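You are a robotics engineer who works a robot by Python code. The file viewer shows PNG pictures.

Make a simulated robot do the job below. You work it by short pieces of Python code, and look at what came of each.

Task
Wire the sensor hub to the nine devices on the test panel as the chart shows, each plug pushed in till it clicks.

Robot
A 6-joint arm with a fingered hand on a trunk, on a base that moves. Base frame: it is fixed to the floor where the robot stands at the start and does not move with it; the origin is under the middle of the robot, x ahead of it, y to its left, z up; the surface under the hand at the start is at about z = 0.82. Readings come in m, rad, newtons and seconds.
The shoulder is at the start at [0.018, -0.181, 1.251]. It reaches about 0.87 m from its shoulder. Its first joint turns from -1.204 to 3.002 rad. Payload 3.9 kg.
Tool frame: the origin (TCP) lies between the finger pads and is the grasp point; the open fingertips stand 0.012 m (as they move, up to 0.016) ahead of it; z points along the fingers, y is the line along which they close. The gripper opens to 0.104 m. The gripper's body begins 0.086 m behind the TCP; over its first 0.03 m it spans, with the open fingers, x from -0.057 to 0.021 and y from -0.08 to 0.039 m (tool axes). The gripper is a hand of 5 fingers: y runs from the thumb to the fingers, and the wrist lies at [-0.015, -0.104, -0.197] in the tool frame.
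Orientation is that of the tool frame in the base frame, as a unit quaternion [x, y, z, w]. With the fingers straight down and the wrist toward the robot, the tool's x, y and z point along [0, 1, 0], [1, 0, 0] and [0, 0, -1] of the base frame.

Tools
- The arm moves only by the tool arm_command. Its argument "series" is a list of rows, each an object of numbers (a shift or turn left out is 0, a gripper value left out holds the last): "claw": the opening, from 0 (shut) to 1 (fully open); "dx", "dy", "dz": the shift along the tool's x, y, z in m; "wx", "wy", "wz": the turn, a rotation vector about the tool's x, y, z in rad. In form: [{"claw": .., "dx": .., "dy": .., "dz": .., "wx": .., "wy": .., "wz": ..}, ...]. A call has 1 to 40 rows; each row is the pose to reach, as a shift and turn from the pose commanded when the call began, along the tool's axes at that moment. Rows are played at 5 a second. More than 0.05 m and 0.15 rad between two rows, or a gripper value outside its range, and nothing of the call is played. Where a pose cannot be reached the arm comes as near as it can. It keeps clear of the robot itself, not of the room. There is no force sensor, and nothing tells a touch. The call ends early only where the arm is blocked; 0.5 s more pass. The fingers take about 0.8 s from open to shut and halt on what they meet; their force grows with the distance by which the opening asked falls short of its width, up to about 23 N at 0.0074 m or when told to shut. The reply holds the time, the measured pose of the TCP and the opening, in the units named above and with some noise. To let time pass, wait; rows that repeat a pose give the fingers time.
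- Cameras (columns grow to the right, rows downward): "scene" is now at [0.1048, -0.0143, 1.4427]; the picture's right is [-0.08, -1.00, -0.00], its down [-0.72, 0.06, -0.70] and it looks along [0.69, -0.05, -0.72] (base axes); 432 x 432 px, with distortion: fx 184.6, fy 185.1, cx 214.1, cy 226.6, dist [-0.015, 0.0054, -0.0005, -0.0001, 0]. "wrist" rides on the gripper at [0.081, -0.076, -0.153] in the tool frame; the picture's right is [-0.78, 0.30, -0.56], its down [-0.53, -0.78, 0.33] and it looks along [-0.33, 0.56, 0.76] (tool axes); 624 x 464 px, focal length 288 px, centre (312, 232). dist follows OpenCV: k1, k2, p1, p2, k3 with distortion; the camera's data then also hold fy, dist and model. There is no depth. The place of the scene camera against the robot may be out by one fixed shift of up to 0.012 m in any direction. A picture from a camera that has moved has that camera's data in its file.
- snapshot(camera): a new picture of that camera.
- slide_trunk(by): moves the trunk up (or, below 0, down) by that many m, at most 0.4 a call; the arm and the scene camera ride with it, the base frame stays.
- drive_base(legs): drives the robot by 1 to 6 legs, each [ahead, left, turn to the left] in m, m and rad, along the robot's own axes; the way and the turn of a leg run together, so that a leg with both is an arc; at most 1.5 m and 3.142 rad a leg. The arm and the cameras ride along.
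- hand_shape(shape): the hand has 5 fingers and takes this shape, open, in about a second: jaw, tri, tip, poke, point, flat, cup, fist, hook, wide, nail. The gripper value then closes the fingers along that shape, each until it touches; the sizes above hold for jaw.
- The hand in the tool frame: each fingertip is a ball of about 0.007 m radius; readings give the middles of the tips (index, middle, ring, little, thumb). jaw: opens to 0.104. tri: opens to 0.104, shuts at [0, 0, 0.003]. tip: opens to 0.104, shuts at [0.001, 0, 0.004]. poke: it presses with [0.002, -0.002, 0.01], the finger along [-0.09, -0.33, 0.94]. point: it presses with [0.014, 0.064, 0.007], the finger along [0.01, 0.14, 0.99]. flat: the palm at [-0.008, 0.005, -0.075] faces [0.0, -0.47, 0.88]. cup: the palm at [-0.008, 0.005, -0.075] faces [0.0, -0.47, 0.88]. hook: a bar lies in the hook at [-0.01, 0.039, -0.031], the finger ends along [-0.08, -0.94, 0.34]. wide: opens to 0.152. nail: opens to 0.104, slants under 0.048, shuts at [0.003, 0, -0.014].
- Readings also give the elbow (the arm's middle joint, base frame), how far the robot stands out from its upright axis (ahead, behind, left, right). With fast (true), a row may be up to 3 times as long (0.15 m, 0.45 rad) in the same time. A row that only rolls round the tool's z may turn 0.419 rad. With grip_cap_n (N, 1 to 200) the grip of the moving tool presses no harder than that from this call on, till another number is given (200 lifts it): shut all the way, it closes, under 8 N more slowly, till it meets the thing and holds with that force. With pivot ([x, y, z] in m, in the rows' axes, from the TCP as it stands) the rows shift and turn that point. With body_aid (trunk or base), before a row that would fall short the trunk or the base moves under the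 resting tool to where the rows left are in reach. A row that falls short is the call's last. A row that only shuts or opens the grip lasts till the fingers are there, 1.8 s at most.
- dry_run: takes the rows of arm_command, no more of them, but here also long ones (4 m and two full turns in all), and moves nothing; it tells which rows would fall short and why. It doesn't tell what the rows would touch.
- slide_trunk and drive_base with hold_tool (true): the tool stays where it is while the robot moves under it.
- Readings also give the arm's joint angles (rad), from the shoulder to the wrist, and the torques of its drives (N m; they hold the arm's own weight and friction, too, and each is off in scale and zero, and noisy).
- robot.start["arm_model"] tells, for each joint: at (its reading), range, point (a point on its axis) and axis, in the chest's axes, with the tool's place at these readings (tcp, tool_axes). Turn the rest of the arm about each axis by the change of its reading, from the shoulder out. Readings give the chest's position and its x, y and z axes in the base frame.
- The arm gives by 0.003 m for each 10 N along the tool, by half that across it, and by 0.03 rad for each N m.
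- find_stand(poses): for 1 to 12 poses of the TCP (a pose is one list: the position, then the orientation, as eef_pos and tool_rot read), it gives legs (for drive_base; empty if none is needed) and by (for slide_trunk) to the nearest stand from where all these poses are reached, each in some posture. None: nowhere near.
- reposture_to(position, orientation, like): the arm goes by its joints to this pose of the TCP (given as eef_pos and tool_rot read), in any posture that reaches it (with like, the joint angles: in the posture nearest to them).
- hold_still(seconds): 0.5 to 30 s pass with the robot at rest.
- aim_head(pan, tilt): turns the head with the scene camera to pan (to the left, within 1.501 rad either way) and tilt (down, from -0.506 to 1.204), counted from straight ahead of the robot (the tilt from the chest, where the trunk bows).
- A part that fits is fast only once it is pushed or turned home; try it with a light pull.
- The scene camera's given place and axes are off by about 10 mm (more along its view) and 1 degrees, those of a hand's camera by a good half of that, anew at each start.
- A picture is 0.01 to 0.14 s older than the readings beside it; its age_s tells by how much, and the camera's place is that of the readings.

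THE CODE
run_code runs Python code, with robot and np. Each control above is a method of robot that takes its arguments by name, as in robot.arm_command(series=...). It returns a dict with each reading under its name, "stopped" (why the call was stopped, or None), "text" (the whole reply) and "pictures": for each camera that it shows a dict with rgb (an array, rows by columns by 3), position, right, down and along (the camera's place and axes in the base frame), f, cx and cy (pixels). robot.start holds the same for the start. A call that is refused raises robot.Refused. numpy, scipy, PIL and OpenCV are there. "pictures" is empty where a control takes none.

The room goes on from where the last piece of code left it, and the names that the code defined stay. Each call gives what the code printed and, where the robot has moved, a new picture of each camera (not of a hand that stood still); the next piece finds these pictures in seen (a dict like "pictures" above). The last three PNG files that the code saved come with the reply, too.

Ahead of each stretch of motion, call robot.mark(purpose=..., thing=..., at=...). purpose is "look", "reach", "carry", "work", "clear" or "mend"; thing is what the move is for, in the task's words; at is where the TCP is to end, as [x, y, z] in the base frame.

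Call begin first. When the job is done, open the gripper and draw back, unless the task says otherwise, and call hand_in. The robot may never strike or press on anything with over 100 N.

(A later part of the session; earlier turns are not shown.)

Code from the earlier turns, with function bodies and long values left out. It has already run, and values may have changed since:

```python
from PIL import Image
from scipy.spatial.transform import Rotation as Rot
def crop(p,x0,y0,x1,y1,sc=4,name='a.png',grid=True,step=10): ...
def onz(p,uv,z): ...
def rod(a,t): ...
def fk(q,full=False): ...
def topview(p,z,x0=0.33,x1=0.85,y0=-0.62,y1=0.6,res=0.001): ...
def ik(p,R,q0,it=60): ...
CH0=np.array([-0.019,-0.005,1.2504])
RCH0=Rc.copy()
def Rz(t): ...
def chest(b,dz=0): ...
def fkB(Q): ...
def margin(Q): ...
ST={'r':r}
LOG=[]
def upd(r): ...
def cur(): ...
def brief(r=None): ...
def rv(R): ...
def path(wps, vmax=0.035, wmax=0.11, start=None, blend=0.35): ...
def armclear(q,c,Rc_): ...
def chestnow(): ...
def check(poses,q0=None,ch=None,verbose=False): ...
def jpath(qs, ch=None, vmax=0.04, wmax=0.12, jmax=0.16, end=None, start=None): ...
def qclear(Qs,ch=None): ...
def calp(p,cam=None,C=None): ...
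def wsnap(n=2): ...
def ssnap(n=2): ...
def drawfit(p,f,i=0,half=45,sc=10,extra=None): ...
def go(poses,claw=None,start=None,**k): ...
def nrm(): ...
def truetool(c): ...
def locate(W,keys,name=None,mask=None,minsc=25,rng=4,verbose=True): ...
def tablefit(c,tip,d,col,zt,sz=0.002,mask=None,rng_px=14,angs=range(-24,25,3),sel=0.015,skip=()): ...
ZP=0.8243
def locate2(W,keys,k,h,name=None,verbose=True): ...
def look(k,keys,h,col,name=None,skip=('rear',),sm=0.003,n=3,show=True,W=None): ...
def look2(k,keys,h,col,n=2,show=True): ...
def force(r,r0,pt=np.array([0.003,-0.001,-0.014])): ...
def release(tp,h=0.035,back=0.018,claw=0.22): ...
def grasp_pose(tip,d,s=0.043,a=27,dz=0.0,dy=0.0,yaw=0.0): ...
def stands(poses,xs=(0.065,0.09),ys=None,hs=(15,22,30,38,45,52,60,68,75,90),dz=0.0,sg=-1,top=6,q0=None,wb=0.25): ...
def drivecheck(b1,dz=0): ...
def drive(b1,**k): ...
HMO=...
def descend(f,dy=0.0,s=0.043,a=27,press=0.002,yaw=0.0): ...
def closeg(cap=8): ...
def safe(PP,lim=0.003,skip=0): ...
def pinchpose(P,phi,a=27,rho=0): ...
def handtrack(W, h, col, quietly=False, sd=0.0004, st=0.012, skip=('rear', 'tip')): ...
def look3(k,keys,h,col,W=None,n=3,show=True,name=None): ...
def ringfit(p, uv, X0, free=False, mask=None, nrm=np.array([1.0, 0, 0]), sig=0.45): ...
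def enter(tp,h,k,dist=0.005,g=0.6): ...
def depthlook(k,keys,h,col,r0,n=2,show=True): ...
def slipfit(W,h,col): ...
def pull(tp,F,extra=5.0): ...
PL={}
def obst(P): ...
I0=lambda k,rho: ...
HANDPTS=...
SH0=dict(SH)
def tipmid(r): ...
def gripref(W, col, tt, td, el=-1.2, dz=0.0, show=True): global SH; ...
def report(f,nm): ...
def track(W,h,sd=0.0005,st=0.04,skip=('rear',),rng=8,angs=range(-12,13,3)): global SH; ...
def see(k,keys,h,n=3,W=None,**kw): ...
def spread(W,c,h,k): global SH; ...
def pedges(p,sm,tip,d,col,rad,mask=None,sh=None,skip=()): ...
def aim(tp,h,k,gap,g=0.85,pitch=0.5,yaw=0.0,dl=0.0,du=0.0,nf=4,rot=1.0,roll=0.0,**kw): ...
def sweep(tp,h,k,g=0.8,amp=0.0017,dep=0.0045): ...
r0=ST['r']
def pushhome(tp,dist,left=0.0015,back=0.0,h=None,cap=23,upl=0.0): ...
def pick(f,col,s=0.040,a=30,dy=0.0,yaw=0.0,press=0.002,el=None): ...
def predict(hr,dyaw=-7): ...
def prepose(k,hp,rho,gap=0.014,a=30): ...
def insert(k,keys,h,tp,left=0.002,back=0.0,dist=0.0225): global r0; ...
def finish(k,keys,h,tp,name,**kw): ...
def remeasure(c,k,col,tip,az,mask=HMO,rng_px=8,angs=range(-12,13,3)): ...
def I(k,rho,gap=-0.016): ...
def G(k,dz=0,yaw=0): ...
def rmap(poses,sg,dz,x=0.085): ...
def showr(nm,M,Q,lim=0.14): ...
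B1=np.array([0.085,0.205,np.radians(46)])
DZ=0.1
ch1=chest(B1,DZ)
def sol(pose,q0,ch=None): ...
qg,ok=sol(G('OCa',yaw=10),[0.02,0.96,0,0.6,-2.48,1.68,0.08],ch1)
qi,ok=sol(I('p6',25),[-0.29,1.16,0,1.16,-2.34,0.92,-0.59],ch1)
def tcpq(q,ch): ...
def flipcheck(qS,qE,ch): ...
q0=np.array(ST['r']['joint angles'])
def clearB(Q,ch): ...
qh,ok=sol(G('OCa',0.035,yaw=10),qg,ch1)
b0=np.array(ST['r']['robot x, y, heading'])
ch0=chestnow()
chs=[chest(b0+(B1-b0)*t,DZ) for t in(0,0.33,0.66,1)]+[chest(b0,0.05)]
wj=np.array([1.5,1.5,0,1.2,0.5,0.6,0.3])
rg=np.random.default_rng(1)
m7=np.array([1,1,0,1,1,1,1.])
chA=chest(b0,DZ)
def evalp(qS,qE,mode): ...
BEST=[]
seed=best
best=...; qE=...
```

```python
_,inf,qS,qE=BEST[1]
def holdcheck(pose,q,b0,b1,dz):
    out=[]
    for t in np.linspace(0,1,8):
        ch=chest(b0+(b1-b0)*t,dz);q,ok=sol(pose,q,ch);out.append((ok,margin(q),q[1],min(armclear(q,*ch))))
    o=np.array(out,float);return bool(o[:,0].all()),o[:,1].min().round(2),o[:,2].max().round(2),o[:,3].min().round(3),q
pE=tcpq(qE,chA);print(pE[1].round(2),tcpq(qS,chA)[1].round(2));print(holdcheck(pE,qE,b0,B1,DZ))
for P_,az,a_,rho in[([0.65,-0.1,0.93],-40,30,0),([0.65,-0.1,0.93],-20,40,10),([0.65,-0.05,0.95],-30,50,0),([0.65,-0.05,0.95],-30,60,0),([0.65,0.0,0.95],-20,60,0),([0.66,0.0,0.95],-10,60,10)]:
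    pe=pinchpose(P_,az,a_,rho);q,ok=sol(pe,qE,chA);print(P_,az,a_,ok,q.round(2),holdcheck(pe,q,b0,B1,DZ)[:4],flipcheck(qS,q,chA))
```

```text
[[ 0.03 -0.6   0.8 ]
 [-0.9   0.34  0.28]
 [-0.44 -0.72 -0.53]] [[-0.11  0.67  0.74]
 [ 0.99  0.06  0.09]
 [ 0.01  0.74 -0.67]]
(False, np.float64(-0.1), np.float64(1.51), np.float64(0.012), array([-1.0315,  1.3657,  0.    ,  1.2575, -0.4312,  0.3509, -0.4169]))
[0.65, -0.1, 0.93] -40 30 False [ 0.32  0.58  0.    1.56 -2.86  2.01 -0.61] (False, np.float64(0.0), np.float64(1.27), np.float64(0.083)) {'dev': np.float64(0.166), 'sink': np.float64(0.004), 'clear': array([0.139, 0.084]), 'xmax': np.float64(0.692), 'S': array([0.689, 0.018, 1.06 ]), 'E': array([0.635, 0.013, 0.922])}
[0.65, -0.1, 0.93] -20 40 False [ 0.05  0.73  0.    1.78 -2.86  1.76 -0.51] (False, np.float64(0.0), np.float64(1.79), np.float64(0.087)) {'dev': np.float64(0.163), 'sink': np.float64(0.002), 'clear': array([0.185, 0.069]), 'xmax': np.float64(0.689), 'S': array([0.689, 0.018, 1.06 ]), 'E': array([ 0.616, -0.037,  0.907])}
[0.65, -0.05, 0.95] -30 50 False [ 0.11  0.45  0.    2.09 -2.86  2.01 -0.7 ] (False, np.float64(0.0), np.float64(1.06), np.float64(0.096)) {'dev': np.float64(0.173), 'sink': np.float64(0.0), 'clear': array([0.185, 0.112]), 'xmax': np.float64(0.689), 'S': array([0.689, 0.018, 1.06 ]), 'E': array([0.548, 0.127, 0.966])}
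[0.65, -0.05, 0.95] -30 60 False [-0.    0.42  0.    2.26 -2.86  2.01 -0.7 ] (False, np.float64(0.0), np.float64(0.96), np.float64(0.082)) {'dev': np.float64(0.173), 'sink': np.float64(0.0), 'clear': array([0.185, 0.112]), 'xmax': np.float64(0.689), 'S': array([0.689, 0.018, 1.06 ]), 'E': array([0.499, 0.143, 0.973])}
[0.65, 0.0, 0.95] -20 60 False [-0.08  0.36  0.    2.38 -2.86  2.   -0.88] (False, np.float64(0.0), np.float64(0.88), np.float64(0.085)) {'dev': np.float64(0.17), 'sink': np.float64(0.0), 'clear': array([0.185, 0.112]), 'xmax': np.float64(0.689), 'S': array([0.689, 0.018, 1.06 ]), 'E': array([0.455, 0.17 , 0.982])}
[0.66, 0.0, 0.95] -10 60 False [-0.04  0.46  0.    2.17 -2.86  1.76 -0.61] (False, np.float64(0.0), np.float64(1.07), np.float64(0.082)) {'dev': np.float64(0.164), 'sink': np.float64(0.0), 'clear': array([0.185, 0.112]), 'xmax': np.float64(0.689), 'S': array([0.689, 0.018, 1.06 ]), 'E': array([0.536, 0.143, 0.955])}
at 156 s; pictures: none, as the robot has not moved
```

```python
hov=G('OCa',0.032,yaw=10)
robot.mark(purpose='reach',thing='third orange lead',at=hov[0].tolist())
PP,Qs=jpath([q0,qS]);print(len(PP),qclear(Qs),check(PP));r=go(PP,claw=0.2)
assert not r['stopped'] and np.abs(np.array(r['joint angles'])-qS).max()<0.25
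r=upd(robot.slide_trunk(by=0.1));brief(r);print(r['chest position'],r['trunk travel left (down, up)'],chA[0])
qn=np.array(r['joint angles']);chn=chestnow();print(flipcheck(qn,qE,chn))
```

```text
19 [0.084 0.032] {'ok': True, 'marg': np.float64(0.2), 'step': np.float64(0.08), 'arm': np.float64(0.084), 'hand': np.float64(0.031), 'q': array([-0.27,  0.64,  0.  ,  1.89, -0.84, -0.5 ,  1.5 ])}
go n=19 err mm [-3.  -0.7 -1.7] rot [ 0. -0. -1.] t 160.9 stop None p [0.6917, 0.021, 0.9609] gap 0.0205 q [-0.25, 0.614, 0.0, 1.904, -0.806, -0.506, 1.431] base [0.0828, 0.1804, 0.423]
t 162.7 stop None p [0.6916, 0.0212, 1.0598] gap 0.0205 q [-0.244, 0.581, 0.0, 1.878, -0.792, -0.487, 1.384] base [0.0827, 0.1804, 0.423]
[0.0595, 0.1671, 1.3504] [-0.453, 0.004] [0.0675 0.168  1.3504]
{'dev': np.float64(0.032), 'sink': np.float64(0.0), 'clear': array([0.178, 0.11 ]), 'xmax': np.float64(0.705), 'S': array([0.689, 0.025, 1.062]), 'E': array([ 0.679, -0.057,  0.98 ])}
at 163 s; pictures: scene, wrist
```

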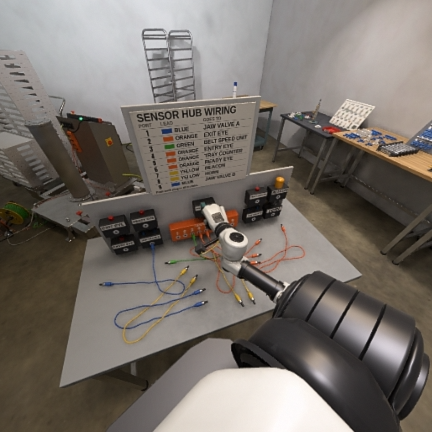

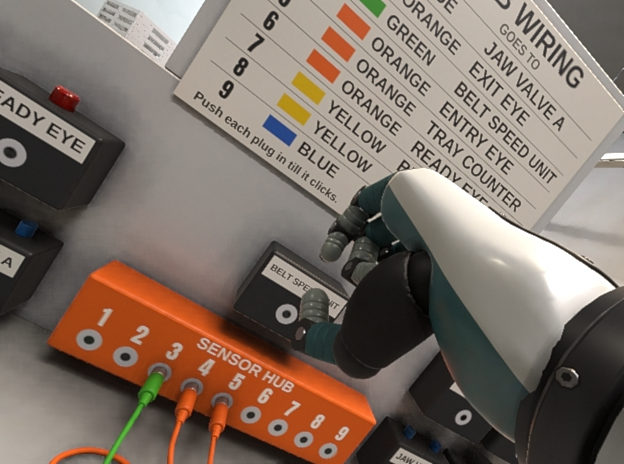

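```python
bb=np.array(ST['r']['robot x, y, heading']);CH1=Rz(-bb[2])@(chn[0]-[bb[0],bb[1],0]);RCH1=Rz(-bb[2])@chn[1];print(CH0,CH1,rv(RCH1@RCH0.T))
def chest(b,dz=0):
    if dz>0.05: return np.array([b[0],b[1],0])+Rz(b[2])@CH1,Rz(b[2])@RCH1
    return np.array([b[0],b[1],dz])+Rz(b[2])@CH0,Rz(b[2])@RCH0
pE=tcpq(qE,chn)
r=upd(robot.reposture_to(position=pE[0].tolist(),orientation=Rot.from_matrix(pE[1]).as_quat().tolist(),like=qE.tolist()));brief(r);print(r['text'][:300])
for dy_ in(0.19,0.21,0.23,0.25):
  for hh_ in(42,46,50):
    ch=chest([0.088,dy_,np.radians(hh_)],0.1);o=[sol(p_,q_,ch) for p_,q_ in[(G('OCa',yaw=10),qg),(G('OCa',0.06,yaw=10),qh),(I('p6',25),qi),(I('p6',25,0.04),qi)]]
    print(dy_,hh_,[(bool(k),round(float(margin(q)),2),round(float(q[1]),2)) for q,k in o])
```

```text
[-0.019  -0.005   1.2504] [-0.0266 -0.0026  1.3504] [-0.001  -0.0294 -0.001 ]
t 165.6 stop None p [0.6784, -0.0565, 0.9791] gap 0.0205 q [-0.159, 1.159, 0.0, 1.452, -1.553, 0.948, 0.176] base [0.0827, 0.1804, 0.423]
time_s: 165.6
eef_pos: [0.6784, -0.0565, 0.9791]
tool_rot: [-0.547, 0.674, -0.165, 0.468]
finger_gap: 0.0205
shape: nail
fingertips: [[0.0033, 0.0166, -0.0138], [-0.0084, -0.0029, -0.0467], [-0.0255, -0.0066, -0.0556], [-0.0369, -0.0081, -0.0623], [0.0029, -0.0178, -0.0153]]
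joint angles: [-0.159, 1
0.19 42 [(True, 0.23, 0.9), (True, 0.13, 1.04), (True, 0.36, 1.03), (True, 0.4, 1.14)]
0.19 46 [(True, 0.29, 0.95), (True, 0.21, 1.11), (True, 0.48, 1.13), (True, 0.5, 1.27)]
0.19 50 [(True, 0.3, 0.99), (True, 0.31, 1.18), (True, 0.56, 1.23), (True, 0.36, 1.42)]
0.21 42 [(True, 0.21, 0.91), (True, 0.16, 1.06), (True, 0.42, 1.07), (True, 0.46, 1.19)]
0.21 46 [(True, 0.22, 0.96), (True, 0.24, 1.13), (True, 0.54, 1.16), (True, 0.52, 1.32)]
0.21 50 [(True, 0.23, 1.0), (True, 0.34, 1.19), (True, 0.49, 1.26), (True, 0.24, 1.49)]
0.23 42 [(True, 0.13, 0.93), (True, 0.2, 1.08), (True, 0.47, 1.09), (True, 0.51, 1.23)]
0.23 46 [(True, 0.15, 0.97), (True, 0.28, 1.14), (True, 0.55, 1.19), (True, 0.44, 1.37)]
0.23 50 [(True, 0.16, 1.01), (True, 0.37, 1.19), (True, 0.43, 1.29), (True, 0.08, 1.59)]
0.25 42 [(True, 0.02, 0.94), (True, 0.24, 1.09), (True, 0.53, 1.12), (True, 0.51, 1.27)]
0.25 46 [(True, 0.05, 0.98), (True, 0.32, 1.15), (True, 0.49, 1.21), (True, 0.35, 1.41)]
0.25 50 [(True, 0.06, 1.01), (True, 0.4, 1.19), (True, 0.37, 1.31), (False, 0.03, 1.59)]
at 166 s; pictures: scene, wrist
```

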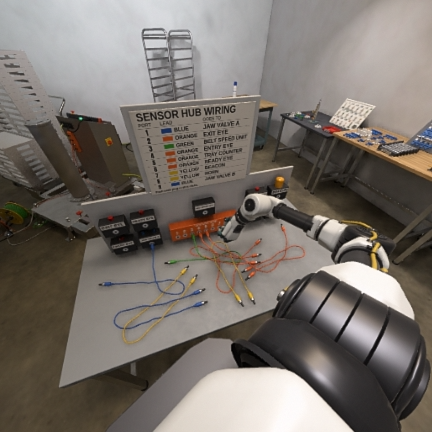

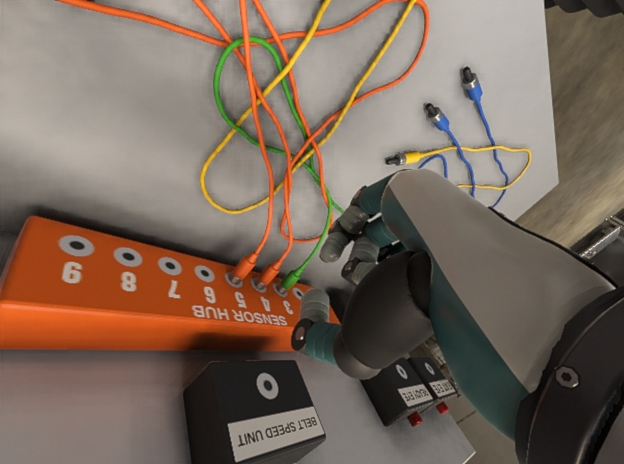

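```python
S=ssnap(3);Image.fromarray(topview(calp(S),0.822,0.36,0.82,-0.5,0.28,0.0006)).save('b.png')
drive(np.array([0.088,0.205,np.radians(46)]))
def reach(pose,qseed,claw=0.22,via=(),**k):
    q=np.array(ST['r']['joint angles']);qe,ok=sol(pose,qseed);assert ok
    qs=[q]+[sol(v,qe)[0] for v in via]+[qe];PP,Qs=jpath(qs,end=pose);ck=check(PP);print(len(PP),qclear(Qs[1:]),ck,'zmin %.3f'%min(p[0][2] for p in PP))
    assert ck['ok'] and ck['marg']>0.06 and ck['arm']>0.015 and ck['hand']>0.012 and len(PP)<=40
    return go(PP,claw=claw,**k)
reach(hov,qh,claw=0.2,via=[(hov[0]+[0.005,0.03,0.035],hov[1])])
W=wsnap(2);c=locate(W,['jvb','tray','horn','beacon','p9','p8'],mask=HMO)
SH=dict(SH0);f=tablefit(c,*PL['OCa'],'orange',ZP,0.0003,mask=HMO,rng_px=12,angs=range(-9,10,3),skip=('rear',))
Image.fromarray(drawfit(c,f,0,70,7)).save('a.png')
```

```text
drive clear [0.073 0.06 ] max base x 0.088 tcp ends [0.727 0.208 0.984]
t 167.4 stop None p [0.7317, 0.2058, 0.9804] gap 0.0205 q [-0.161, 1.161, 0.0, 1.452, -1.55, 0.946, 0.175] base [0.0885, 0.2087, 0.805]
15 [0.038 0.035] {'ok': True, 'marg': np.float64(0.15), 'step': np.float64(0.12), 'arm': np.float64(0.038), 'hand': np.float64(0.035), 'q': array([-0.17,  1.05,  0.  ,  0.78, -2.31,  1.75,  0.17])} zmin 0.847
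go n=15 err mm [0.6 2.1 1.6] rot [-0. -5. -3.] t 170.9 stop None p [0.5949, -0.2003, 0.8451] gap 0.0205 q [-0.201, 1.058, 0.0, 0.817, -2.283, 1.747, 0.201] base [0.0885, 0.2087, 0.804]
NO RINGS
plug [ 0.5958 -0.2329  0.8244] z30 0.8245 [-93.3  -0.2] n 45 rms 0.18 sc 2142 | in tool mid [-14.3  -4.9  13.2] [0.848 0.178 0.499]
at 171 s; pictures: scene, wrist, b.png, a.png
```

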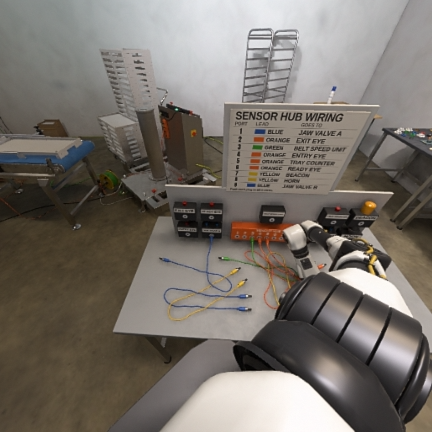

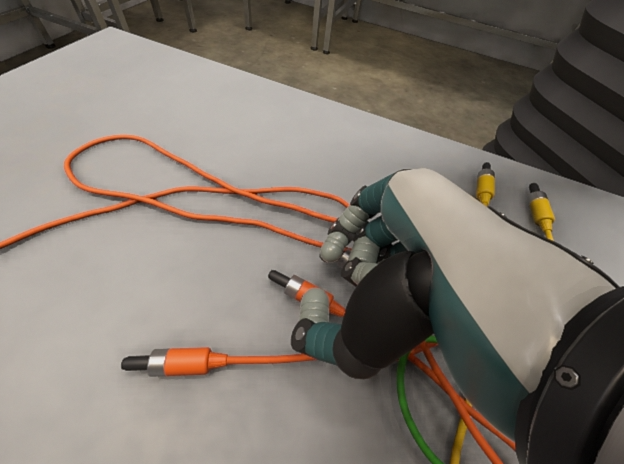

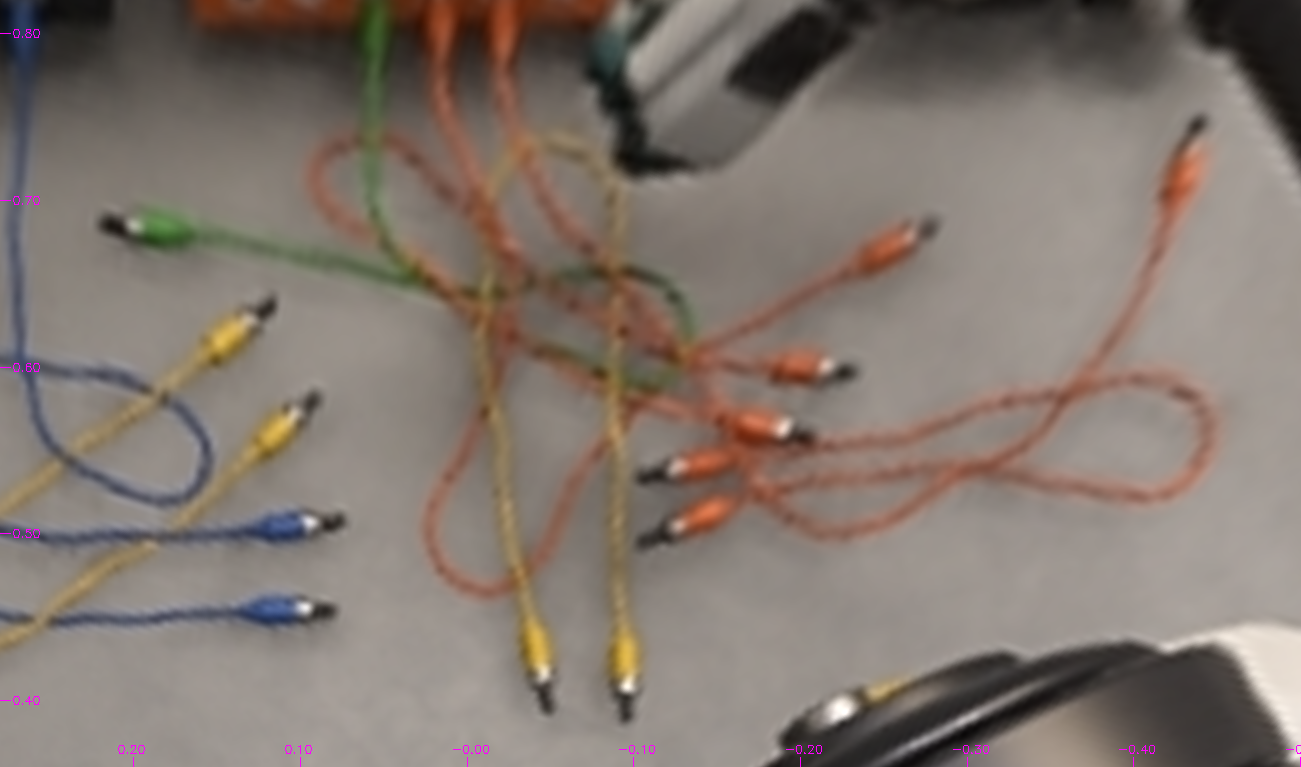

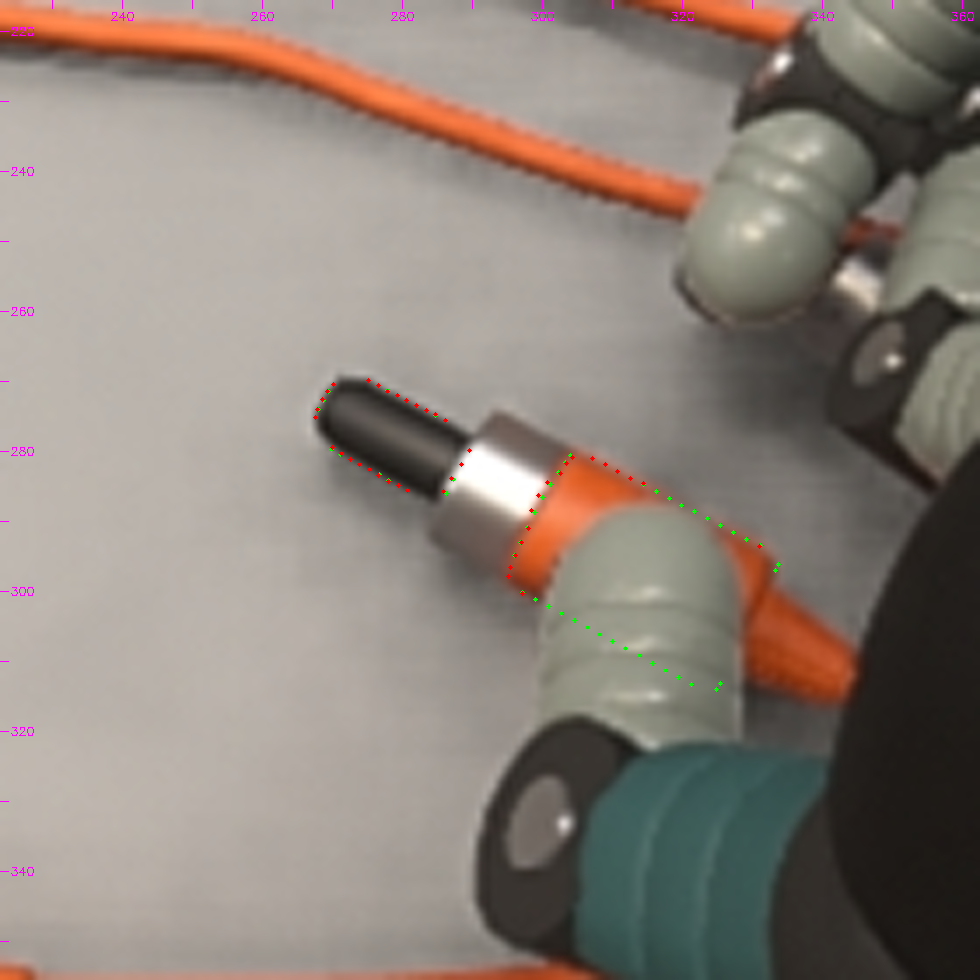

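```python
hr,tp=pick(f,'orange',dy=-0.003,a=27,yaw=9)
```

```text
go n=6 err mm [-1.7 -2.8 -6.3] rot [11.  9.  4.] t 172.5 stop None p [0.6011, -0.1933, 0.8189] gap 0.0196 q [-0.024, 0.984, 0.0, 0.602, -2.398, 1.707, 0.063] base [0.0886, 0.2087, 0.804]
  tips [0.0034, 0.0183, -0.0133] [0.0029, -0.0178, -0.0153] tq [2.49, 13.08, -0.56, 0.27, 0.66, -0.03, 0.12]
  F [-1.  -0.4 -7.7]
closed gap 0.0089 [0.0032, 0.0112, -0.0133] [0.0024, -0.0135, -0.015]
in hand tip [38.1  1.4 10.2] mid [ 3.7 -1.4 -5.8] yaw 4.2 tilt 24.9 n 58 rms 0.23 sd 0.46
ref tip [37.9  1.6 10.5] s 42.5 axis-tips [-2.7 -1.   5.5] yaw 5.0 tilt 26.8 n 58 rms 0.18 sd [0.12 0.18 0.34]
  shape {'s1': 16.38, 's2': 25.3, 'rb': 7.27, 'rp': 3.96}
at 175 s; pictures: scene, wrist, a.png
```

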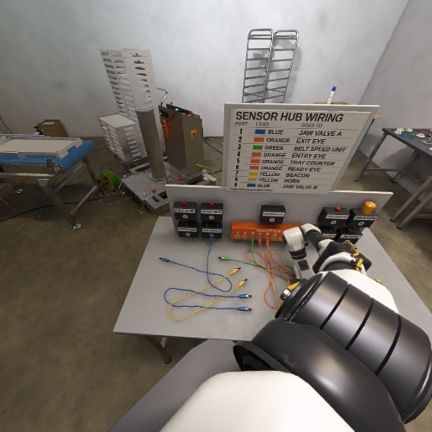

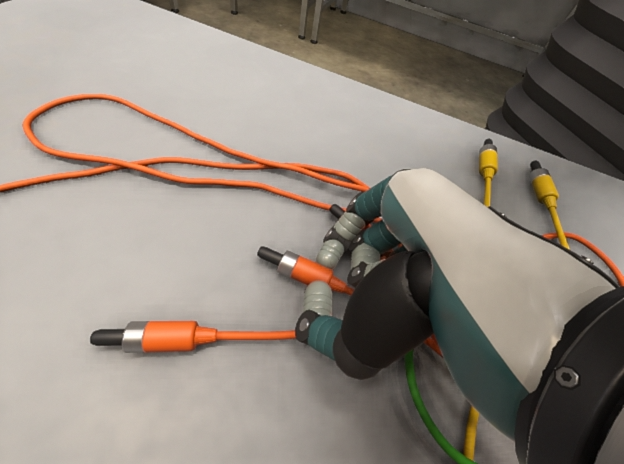

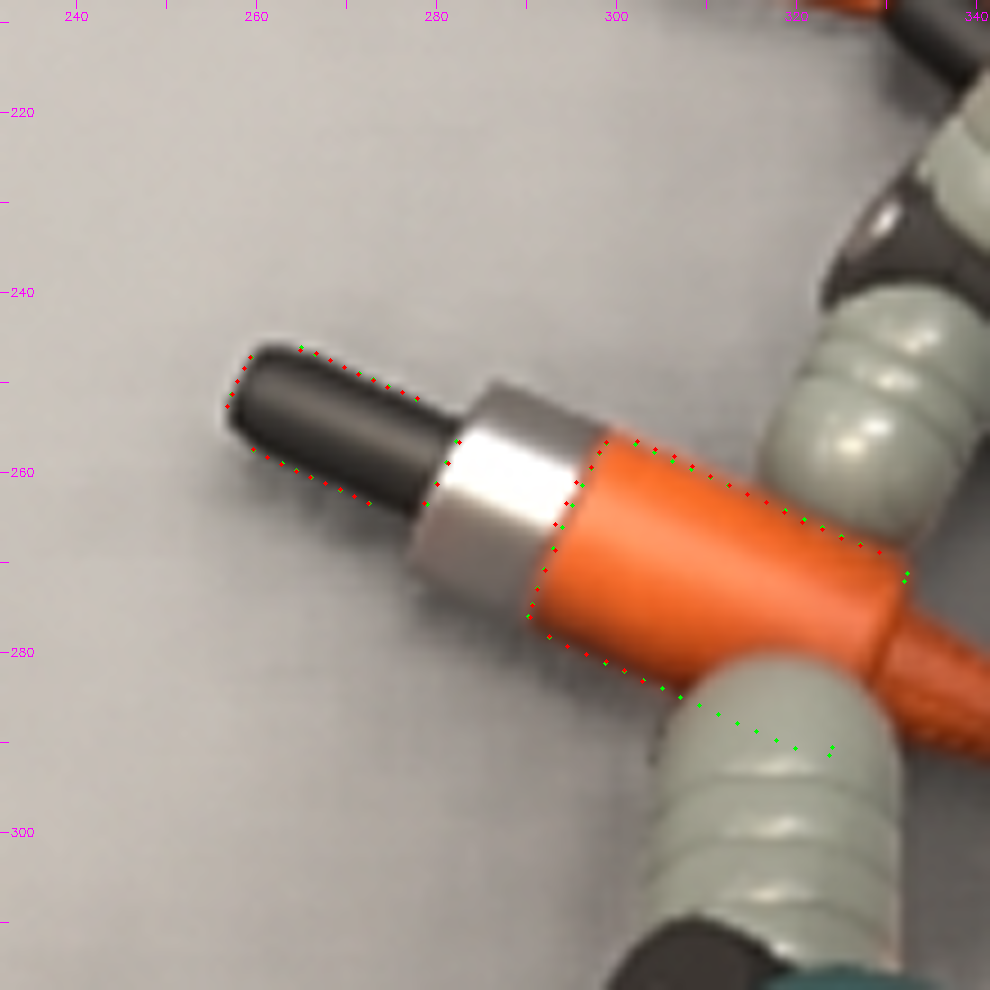

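```python
print(LOG[-3]['time_s'],force(ST['r'],LOG[-3]),ST['r']['eef_pos'],LOG[-2]['eef_pos'])
W=wsnap(2);crop(W,290,170,400,290,8,'a.png')
c=calp(W);print(onz(c,(332,207),ZP),PL['OCb'])
tp=truetool(c);print([ (tp[0]+tp[1]@np.array(x)).round(4) for x in [(0.002,0.033,-0.009),(0.002,0.05,-0.032),(0.002,-0.037,-0.014)]])
```

```text
170.9 (array([ 1. , -0.7, -3.5]), array([-1.08,  0.68, -0.  ,  0.08, -0.02,  0.01])) [0.6015, -0.1941, 0.8171] [0.6011, -0.1933, 0.8189]
[ 0.5457 -0.2032  0.8243] (array([ 0.554 , -0.2076,  0.8243]), array([-0.2293, -0.9733,  0.    ]))
[array([ 0.5671, -0.1948,  0.8256]), array([ 0.5492, -0.1862,  0.8462]), array([ 0.6365, -0.1856,  0.83  ])]
at 177 s; pictures: a.png
```

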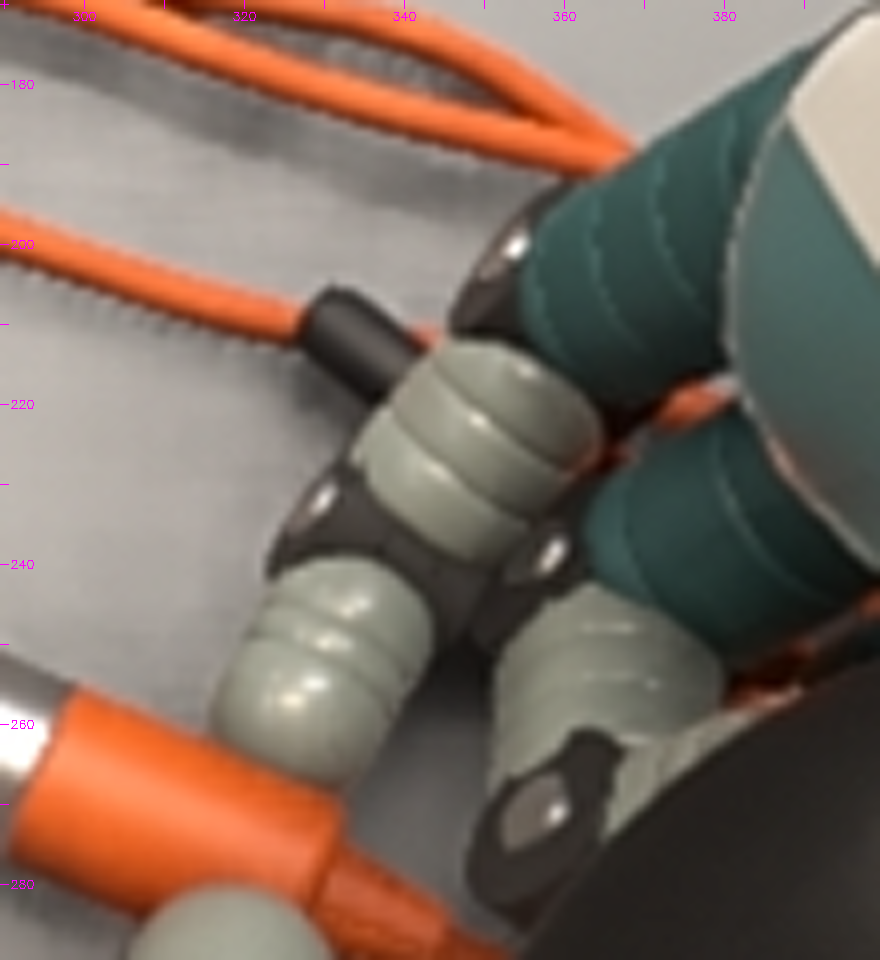

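```python
robot.mark(purpose='mend',thing='third orange lead',at=cur()[0].tolist())
r=upd(robot.arm_command(series=[dict(claw=0.16)]*2+[dict(claw=0.0)]*3,grip_cap_n=8));brief(r);print(force(r,LOG[-4])[0],r['fingertips'][0],r['fingertips'][4])
W=wsnap(2);tp=truetool(calp(W));hr=gripref(W,'orange',hr['tip'],hr['d'],el=-0.3);hr['sh']={k:0.3*hr['sh'][k]+0.7*SH0[k] for k in SH0}
```

```text
t 178.8 stop None p [0.6017, -0.1939, 0.8156] gap 0.01 q [-0.033, 0.981, 0.0, 0.613, -2.396, 1.698, 0.077] base [0.0885, 0.2087, 0.804]
[ 1.   0.1 -0. ] [0.003, 0.0117, -0.0136] [0.0025, -0.0135, -0.0148]
in hand tip [38.6  2.   8.8] mid [ 4.2 -0.5 -7.1] yaw 3.8 tilt 24.8 n 58 rms 0.27 sd 0.48
ref tip [38.4  2.2  9.4] s 42.5 axis-tips [-2.2 -0.3  4.4] yaw 4.7 tilt 26.9 n 58 rms 0.22 sd [0.12 0.19 0.34]
  shape {'s1': 16.4, 's2': 25.36, 'rb': 7.25, 'rp': 3.95}
at 179 s; pictures: scene, wrist, a.png
```

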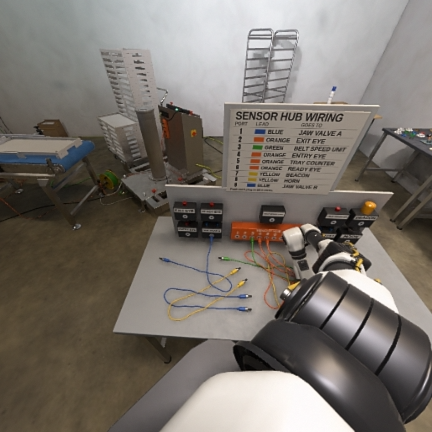

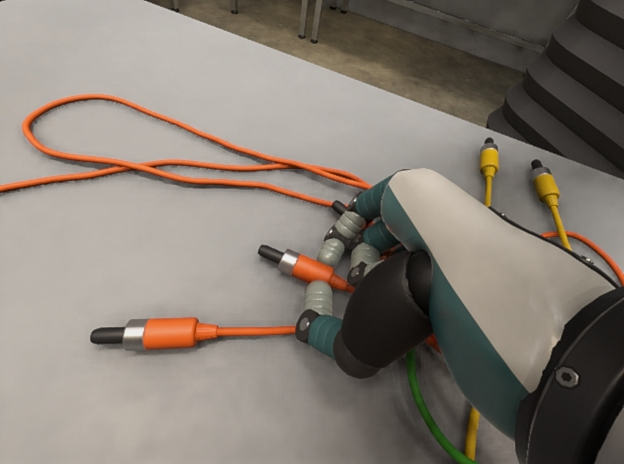

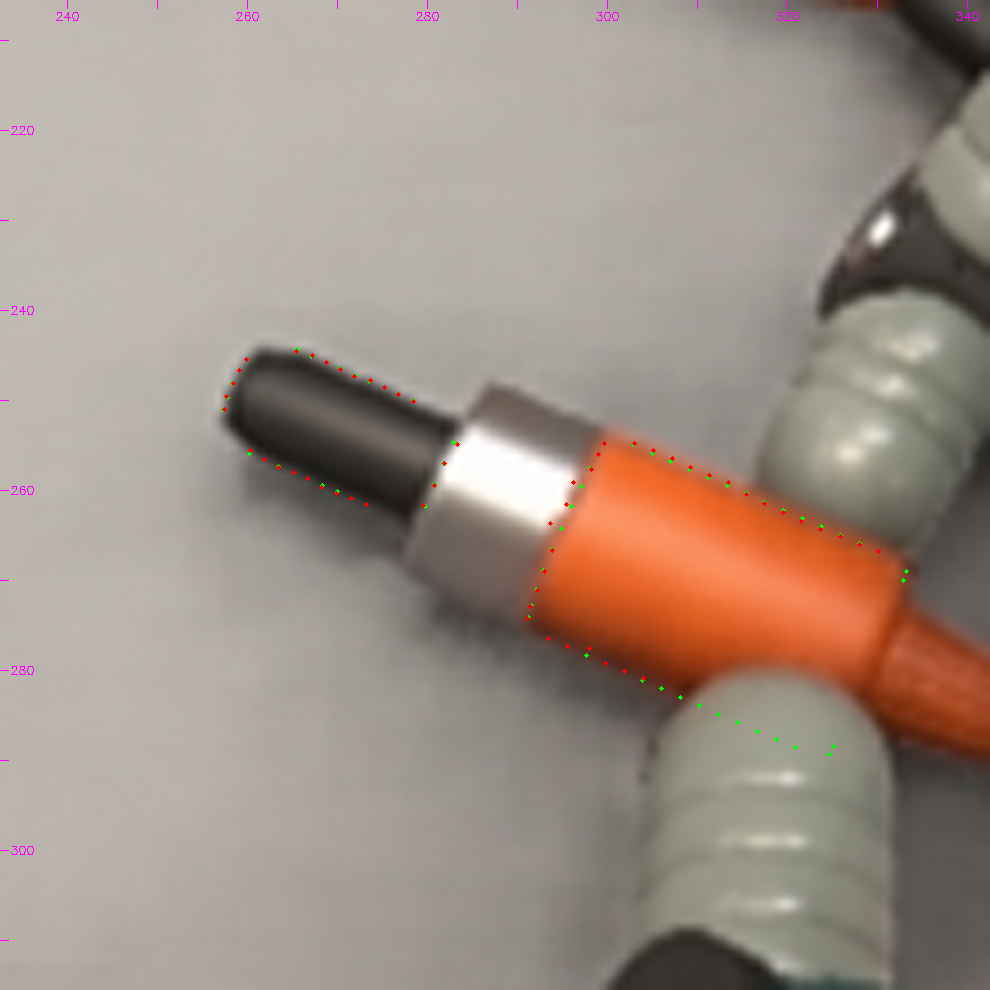

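```python
def carry(k,hr,tp,vias,rho,name,dyaw=None,gap=0.014,cap=17,vmax=0.03,lift=0.022,last=(-0.02,-0.003,0.01),dry=False):
    y0=np.degrees(np.arcsin(hr['d'][1]));hp=predict(hr,0.5*y0-4 if dyaw is None else dyaw);pre=prepose(k,hp,rho,gap)
    W_=([(tp[0]+[0,0,lift],tp[1])] if lift else [])+list(vias)+[(pre[0]+last,pre[1]),pre]
    PP=path(W_,vmax=vmax,wmax=0.11,start=tp);print(len(PP))
    if dry: print(check(PP,verbose=True));return hp
    safe(PP,skip=1);robot.mark(purpose='carry',thing=name,at=pre[0].tolist())
    r=go(PP,claw=0.0,start=tp,grip_cap_n=cap);print(r['fingertips'][0],r['fingertips'][4]);return hp
hp=carry('p6',hr,tp,[pinchpose([0.655,-0.14,0.885],-50,29,8)],25,'orange lead to hub port 6')
KEYS=['p1','p2','p7','p8','p9','belt']
W,c,h,tp=see('p6',KEYS,hp,skip=('near','rear'),sd=0.0008,st=0.06,n=1)
```

```text
17
{'ok': True, 'marg': np.float64(0.29), 'step': np.float64(0.17), 'arm': np.float64(0.045), 'hand': np.float64(0.034), 'q': array([-0.52,  1.27,  0.  ,  1.28, -2.24,  0.84, -0.51])}
go n=17 err mm [-0.7  0.4  0.3] rot [ 7.  5. -1.] t 182.9 stop None p [0.7384, -0.0465, 0.8579] gap 0.0094 q [-0.548, 1.3, 0.0, 1.314, -2.231, 0.852, -0.468] base [0.0885, 0.2087, 0.804]
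[0.003, 0.0117, -0.0136] [0.0023, -0.0115, -0.0162]
track tip [38.8 -1.7  7.8] s 42.4 axis-tips [-2.4 -0.6  5.3] yaw -1.6 tilt 24.3 n 52 rms 0.30 sd [0.14 0.2  0.4 ]
rings {'p7': 0.06, 'p8': 0.13, 'p9': 0.08, 'belt': 0.03, 'p6': 0.28} e [ 0.  -0.2  0.1  0.7  5.  -1.4] sd z 0.2
tip vs p6: gap 12.9 left -4.0 up 0.1 | axis yaw -1.2 pitch 2.3
at 183 s; pictures: scene, wrist, a.png
```

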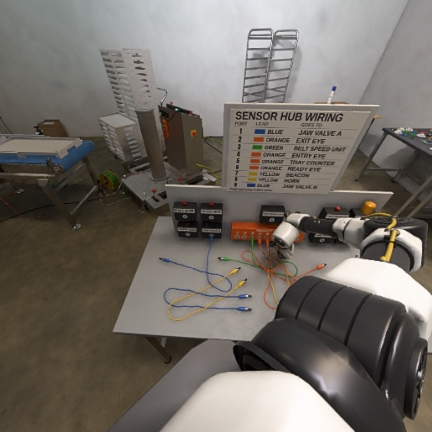

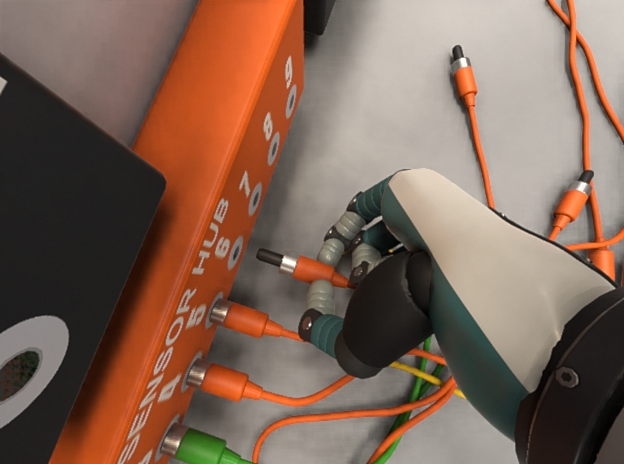

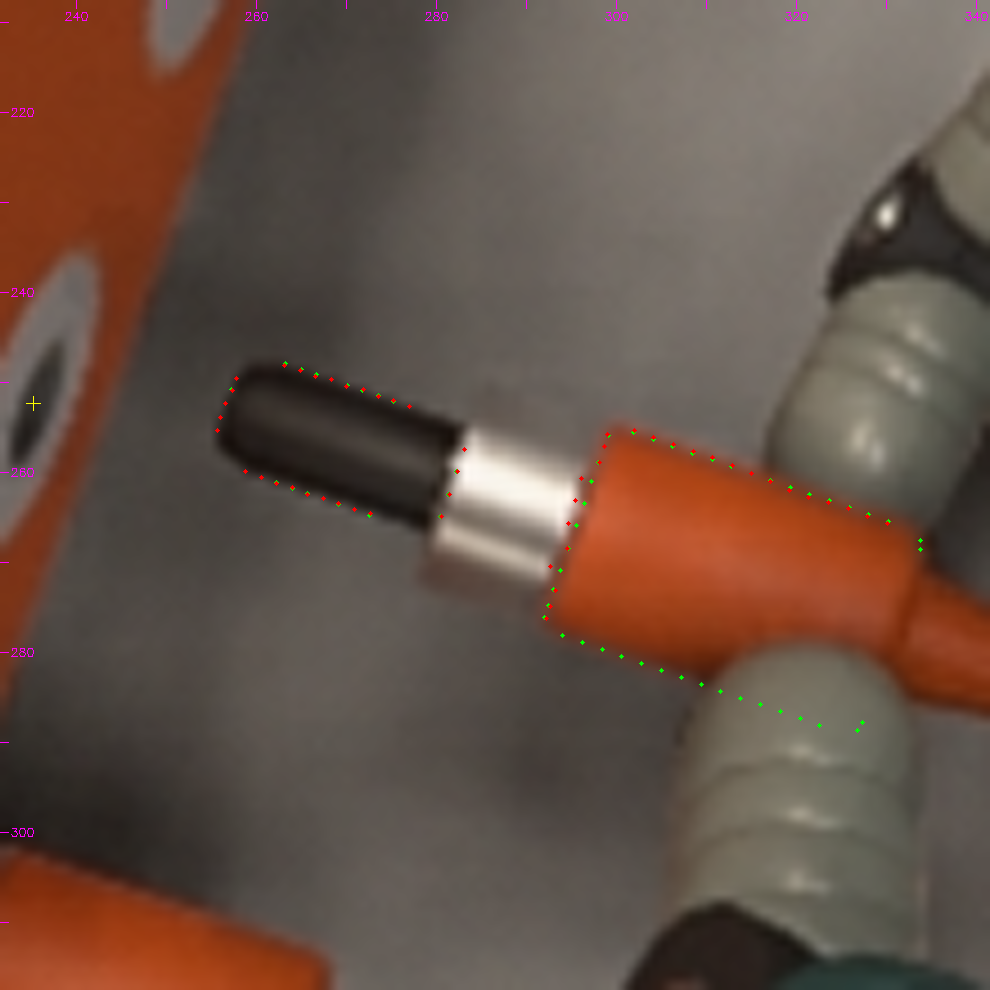

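```python
W,c,h,tp=see('p6',KEYS,h,skip=('near','rear'),sd=0.0008,st=0.06,n=2)
robot.mark(purpose='work',thing='orange plug into hub port 6',at=(tp[0]+0.03*nrm()).tolist())
aim(tp,h,'p6',0.003,g=0.9,pitch=2.0,nf=3)
W,c,h,tp=see('p6',KEYS,h,skip=('near','rear'),sd=0.0002,st=0.01,n=2,rng=5,angs=range(-6,7,3))
print(check([(tp[0]+0.024*nrm(),tp[1])]))
```

```text
track tip [38.8 -1.7  8. ] s 42.4 axis-tips [-2.5 -0.5  5.5] yaw -1.8 tilt 24.2 n 52 rms 0.27 sd [0.14 0.2  0.39]
rings {'p7': 0.07, 'p8': 0.12, 'p9': 0.09, 'belt': 0.03, 'p6': 0.28} e [ 0.  -0.2  0.1  0.7  4.9 -1.4] sd z 0.2
tip vs p6: gap 12.9 left -4.0 up -0.0 | axis yaw -1.1 pitch 2.5
min hand clear 0.024 seated 0.006
go n=4 err mm [-0.2 -3.5 -0.8] rot [ 1. -6. -1.] t 184.0 stop None p [0.7481, -0.0423, 0.8581] gap 0.0094 q [-0.485, 1.267, 0.0, 1.271, -2.225, 0.871, -0.559] base [0.0885, 0.2087, 0.804]
  tips [0.003, 0.0117, -0.0136] [0.0023, -0.0115, -0.0162]
track tip [39.3 -1.9  7.7] s 42.6 axis-tips [-2.4 -0.6  5.5] yaw -1.9 tilt 23.6 n 52 rms 0.28 sd [0.12 0.14 0.26]
rings {'p7': 0.01, 'p8': 0.14, 'p9': 0.03, 'belt': 0.01, 'p6': 0.13} e [ 1.   0.8  1.9  0.7  3.2 -0.5] sd z 0.2
tip vs p6: gap 3.1 left 0.2 up -0.1 | axis yaw -0.2 pitch 2.6
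{'ok': True, 'marg': np.float64(0.61), 'step': np.float64(0.19), 'arm': np.float64(0.046), 'hand': np.float64(0.005), 'q': array([-0.31,  1.17,  0.  ,  1.12, -2.25,  0.91, -0.75])}
at 184 s; pictures: scene, wrist, a.png
```

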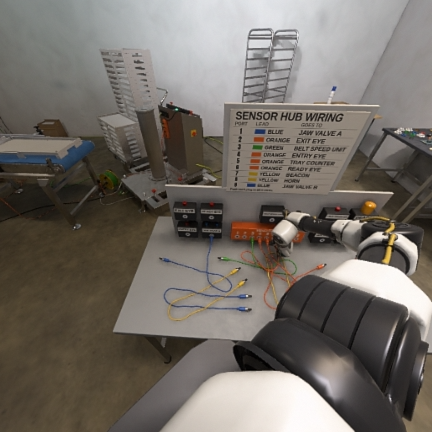

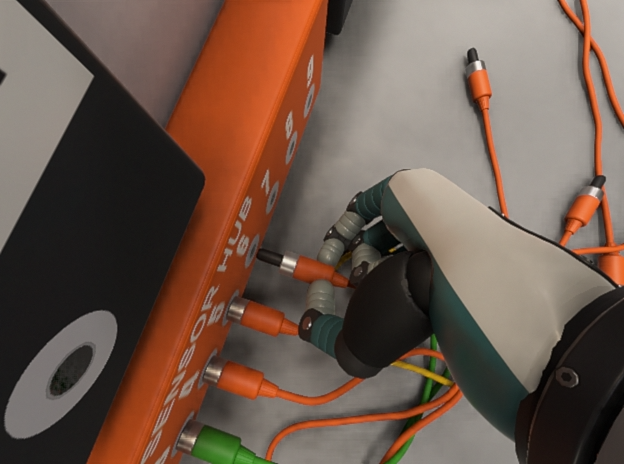

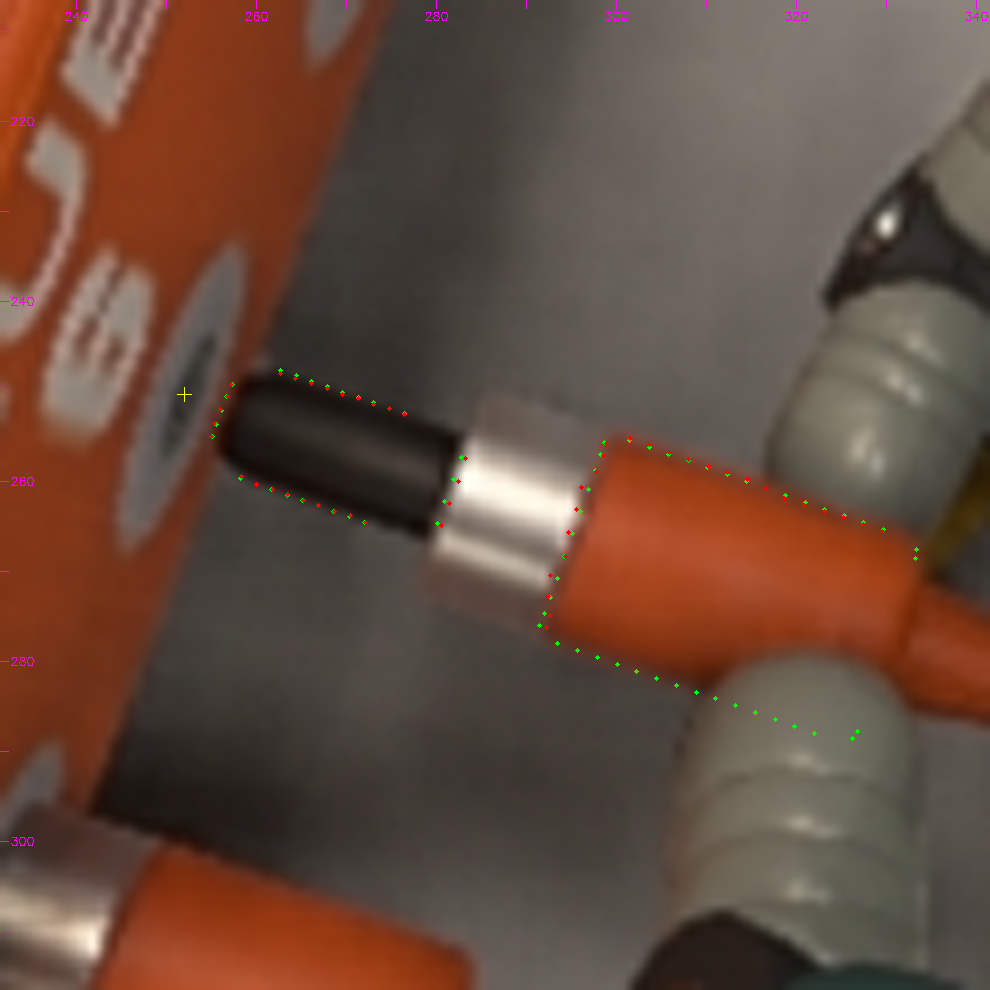

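```python
def insert(k,keys,h,tp,left=0.002,back=0.0,dist=0.0225,upl=None,amp=0.0017):
    global r0;r0=ST['r'];pit=(tp[1]@h['d'])[2];upl=float(np.clip(0.6*0.035*pit,-0.002,0.002)) if upl is None else upl
    sweep(tp,h,k,amp=amp);W,c,hh,tp,dep=depthlook(k,keys,h,h['col'],r0)
    F=force(ST['r'],r0)[0]
    if dep<0.0026 or F[0]>4.5: print('NOT IN');return W,c,hh,tp,dep
    pushhome(tp,dist+0.004-dep,left=left,back=back,upl=upl)
    if back: h['d']=rod(np.array([0,1.,0]),np.radians(-back))@h['d'];h['tip']=h['mid']+0.038*h['d']
    return depthlook(k,keys,h,h['col'],r0)
W,c,hh,tp,dep=insert('p6',KEYS,h,tp,back=3)
```

```text
go n=7 err mm [ 0.  -3.5 -2.6] rot [-0. -1.  0.] t 185.9 stop None p [0.7551, -0.0417, 0.8597] gap 0.0094 q [-0.447, 1.25, 0.0, 1.243, -2.227, 0.885, -0.599] base [0.0885, 0.2087, 0.804]
  tips [0.003, 0.0117, -0.0136] [0.0023, -0.0115, -0.0162]
depth 4.6 | slip -0.2 yaw 1.3 | tip left -1.0 up 0.8 | rms 0.31 rings 3 | F [0.9 0.2 2.5]
clear at seat 0.013
go n=9 err mm [ 7.6 -1.2 -0.1] rot [ 1. -3. -7.] t 190.9 stop None p [0.7699, -0.0421, 0.8591] gap 0.0091 q [-0.347, 1.187, 0.0, 1.189, -2.311, 0.904, -0.613] base [0.0884, 0.2087, 0.804]
  tips [0.003, 0.0128, -0.0128] [0.0014, -0.0103, -0.0157]
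depth 17.0 | slip 1.9 yaw 1.2 | tip left -0.6 up 0.2 | rms 0.28 rings 1 | F [19.2  2.1  1.4]
at 191 s; pictures: scene, wrist, a.png
```

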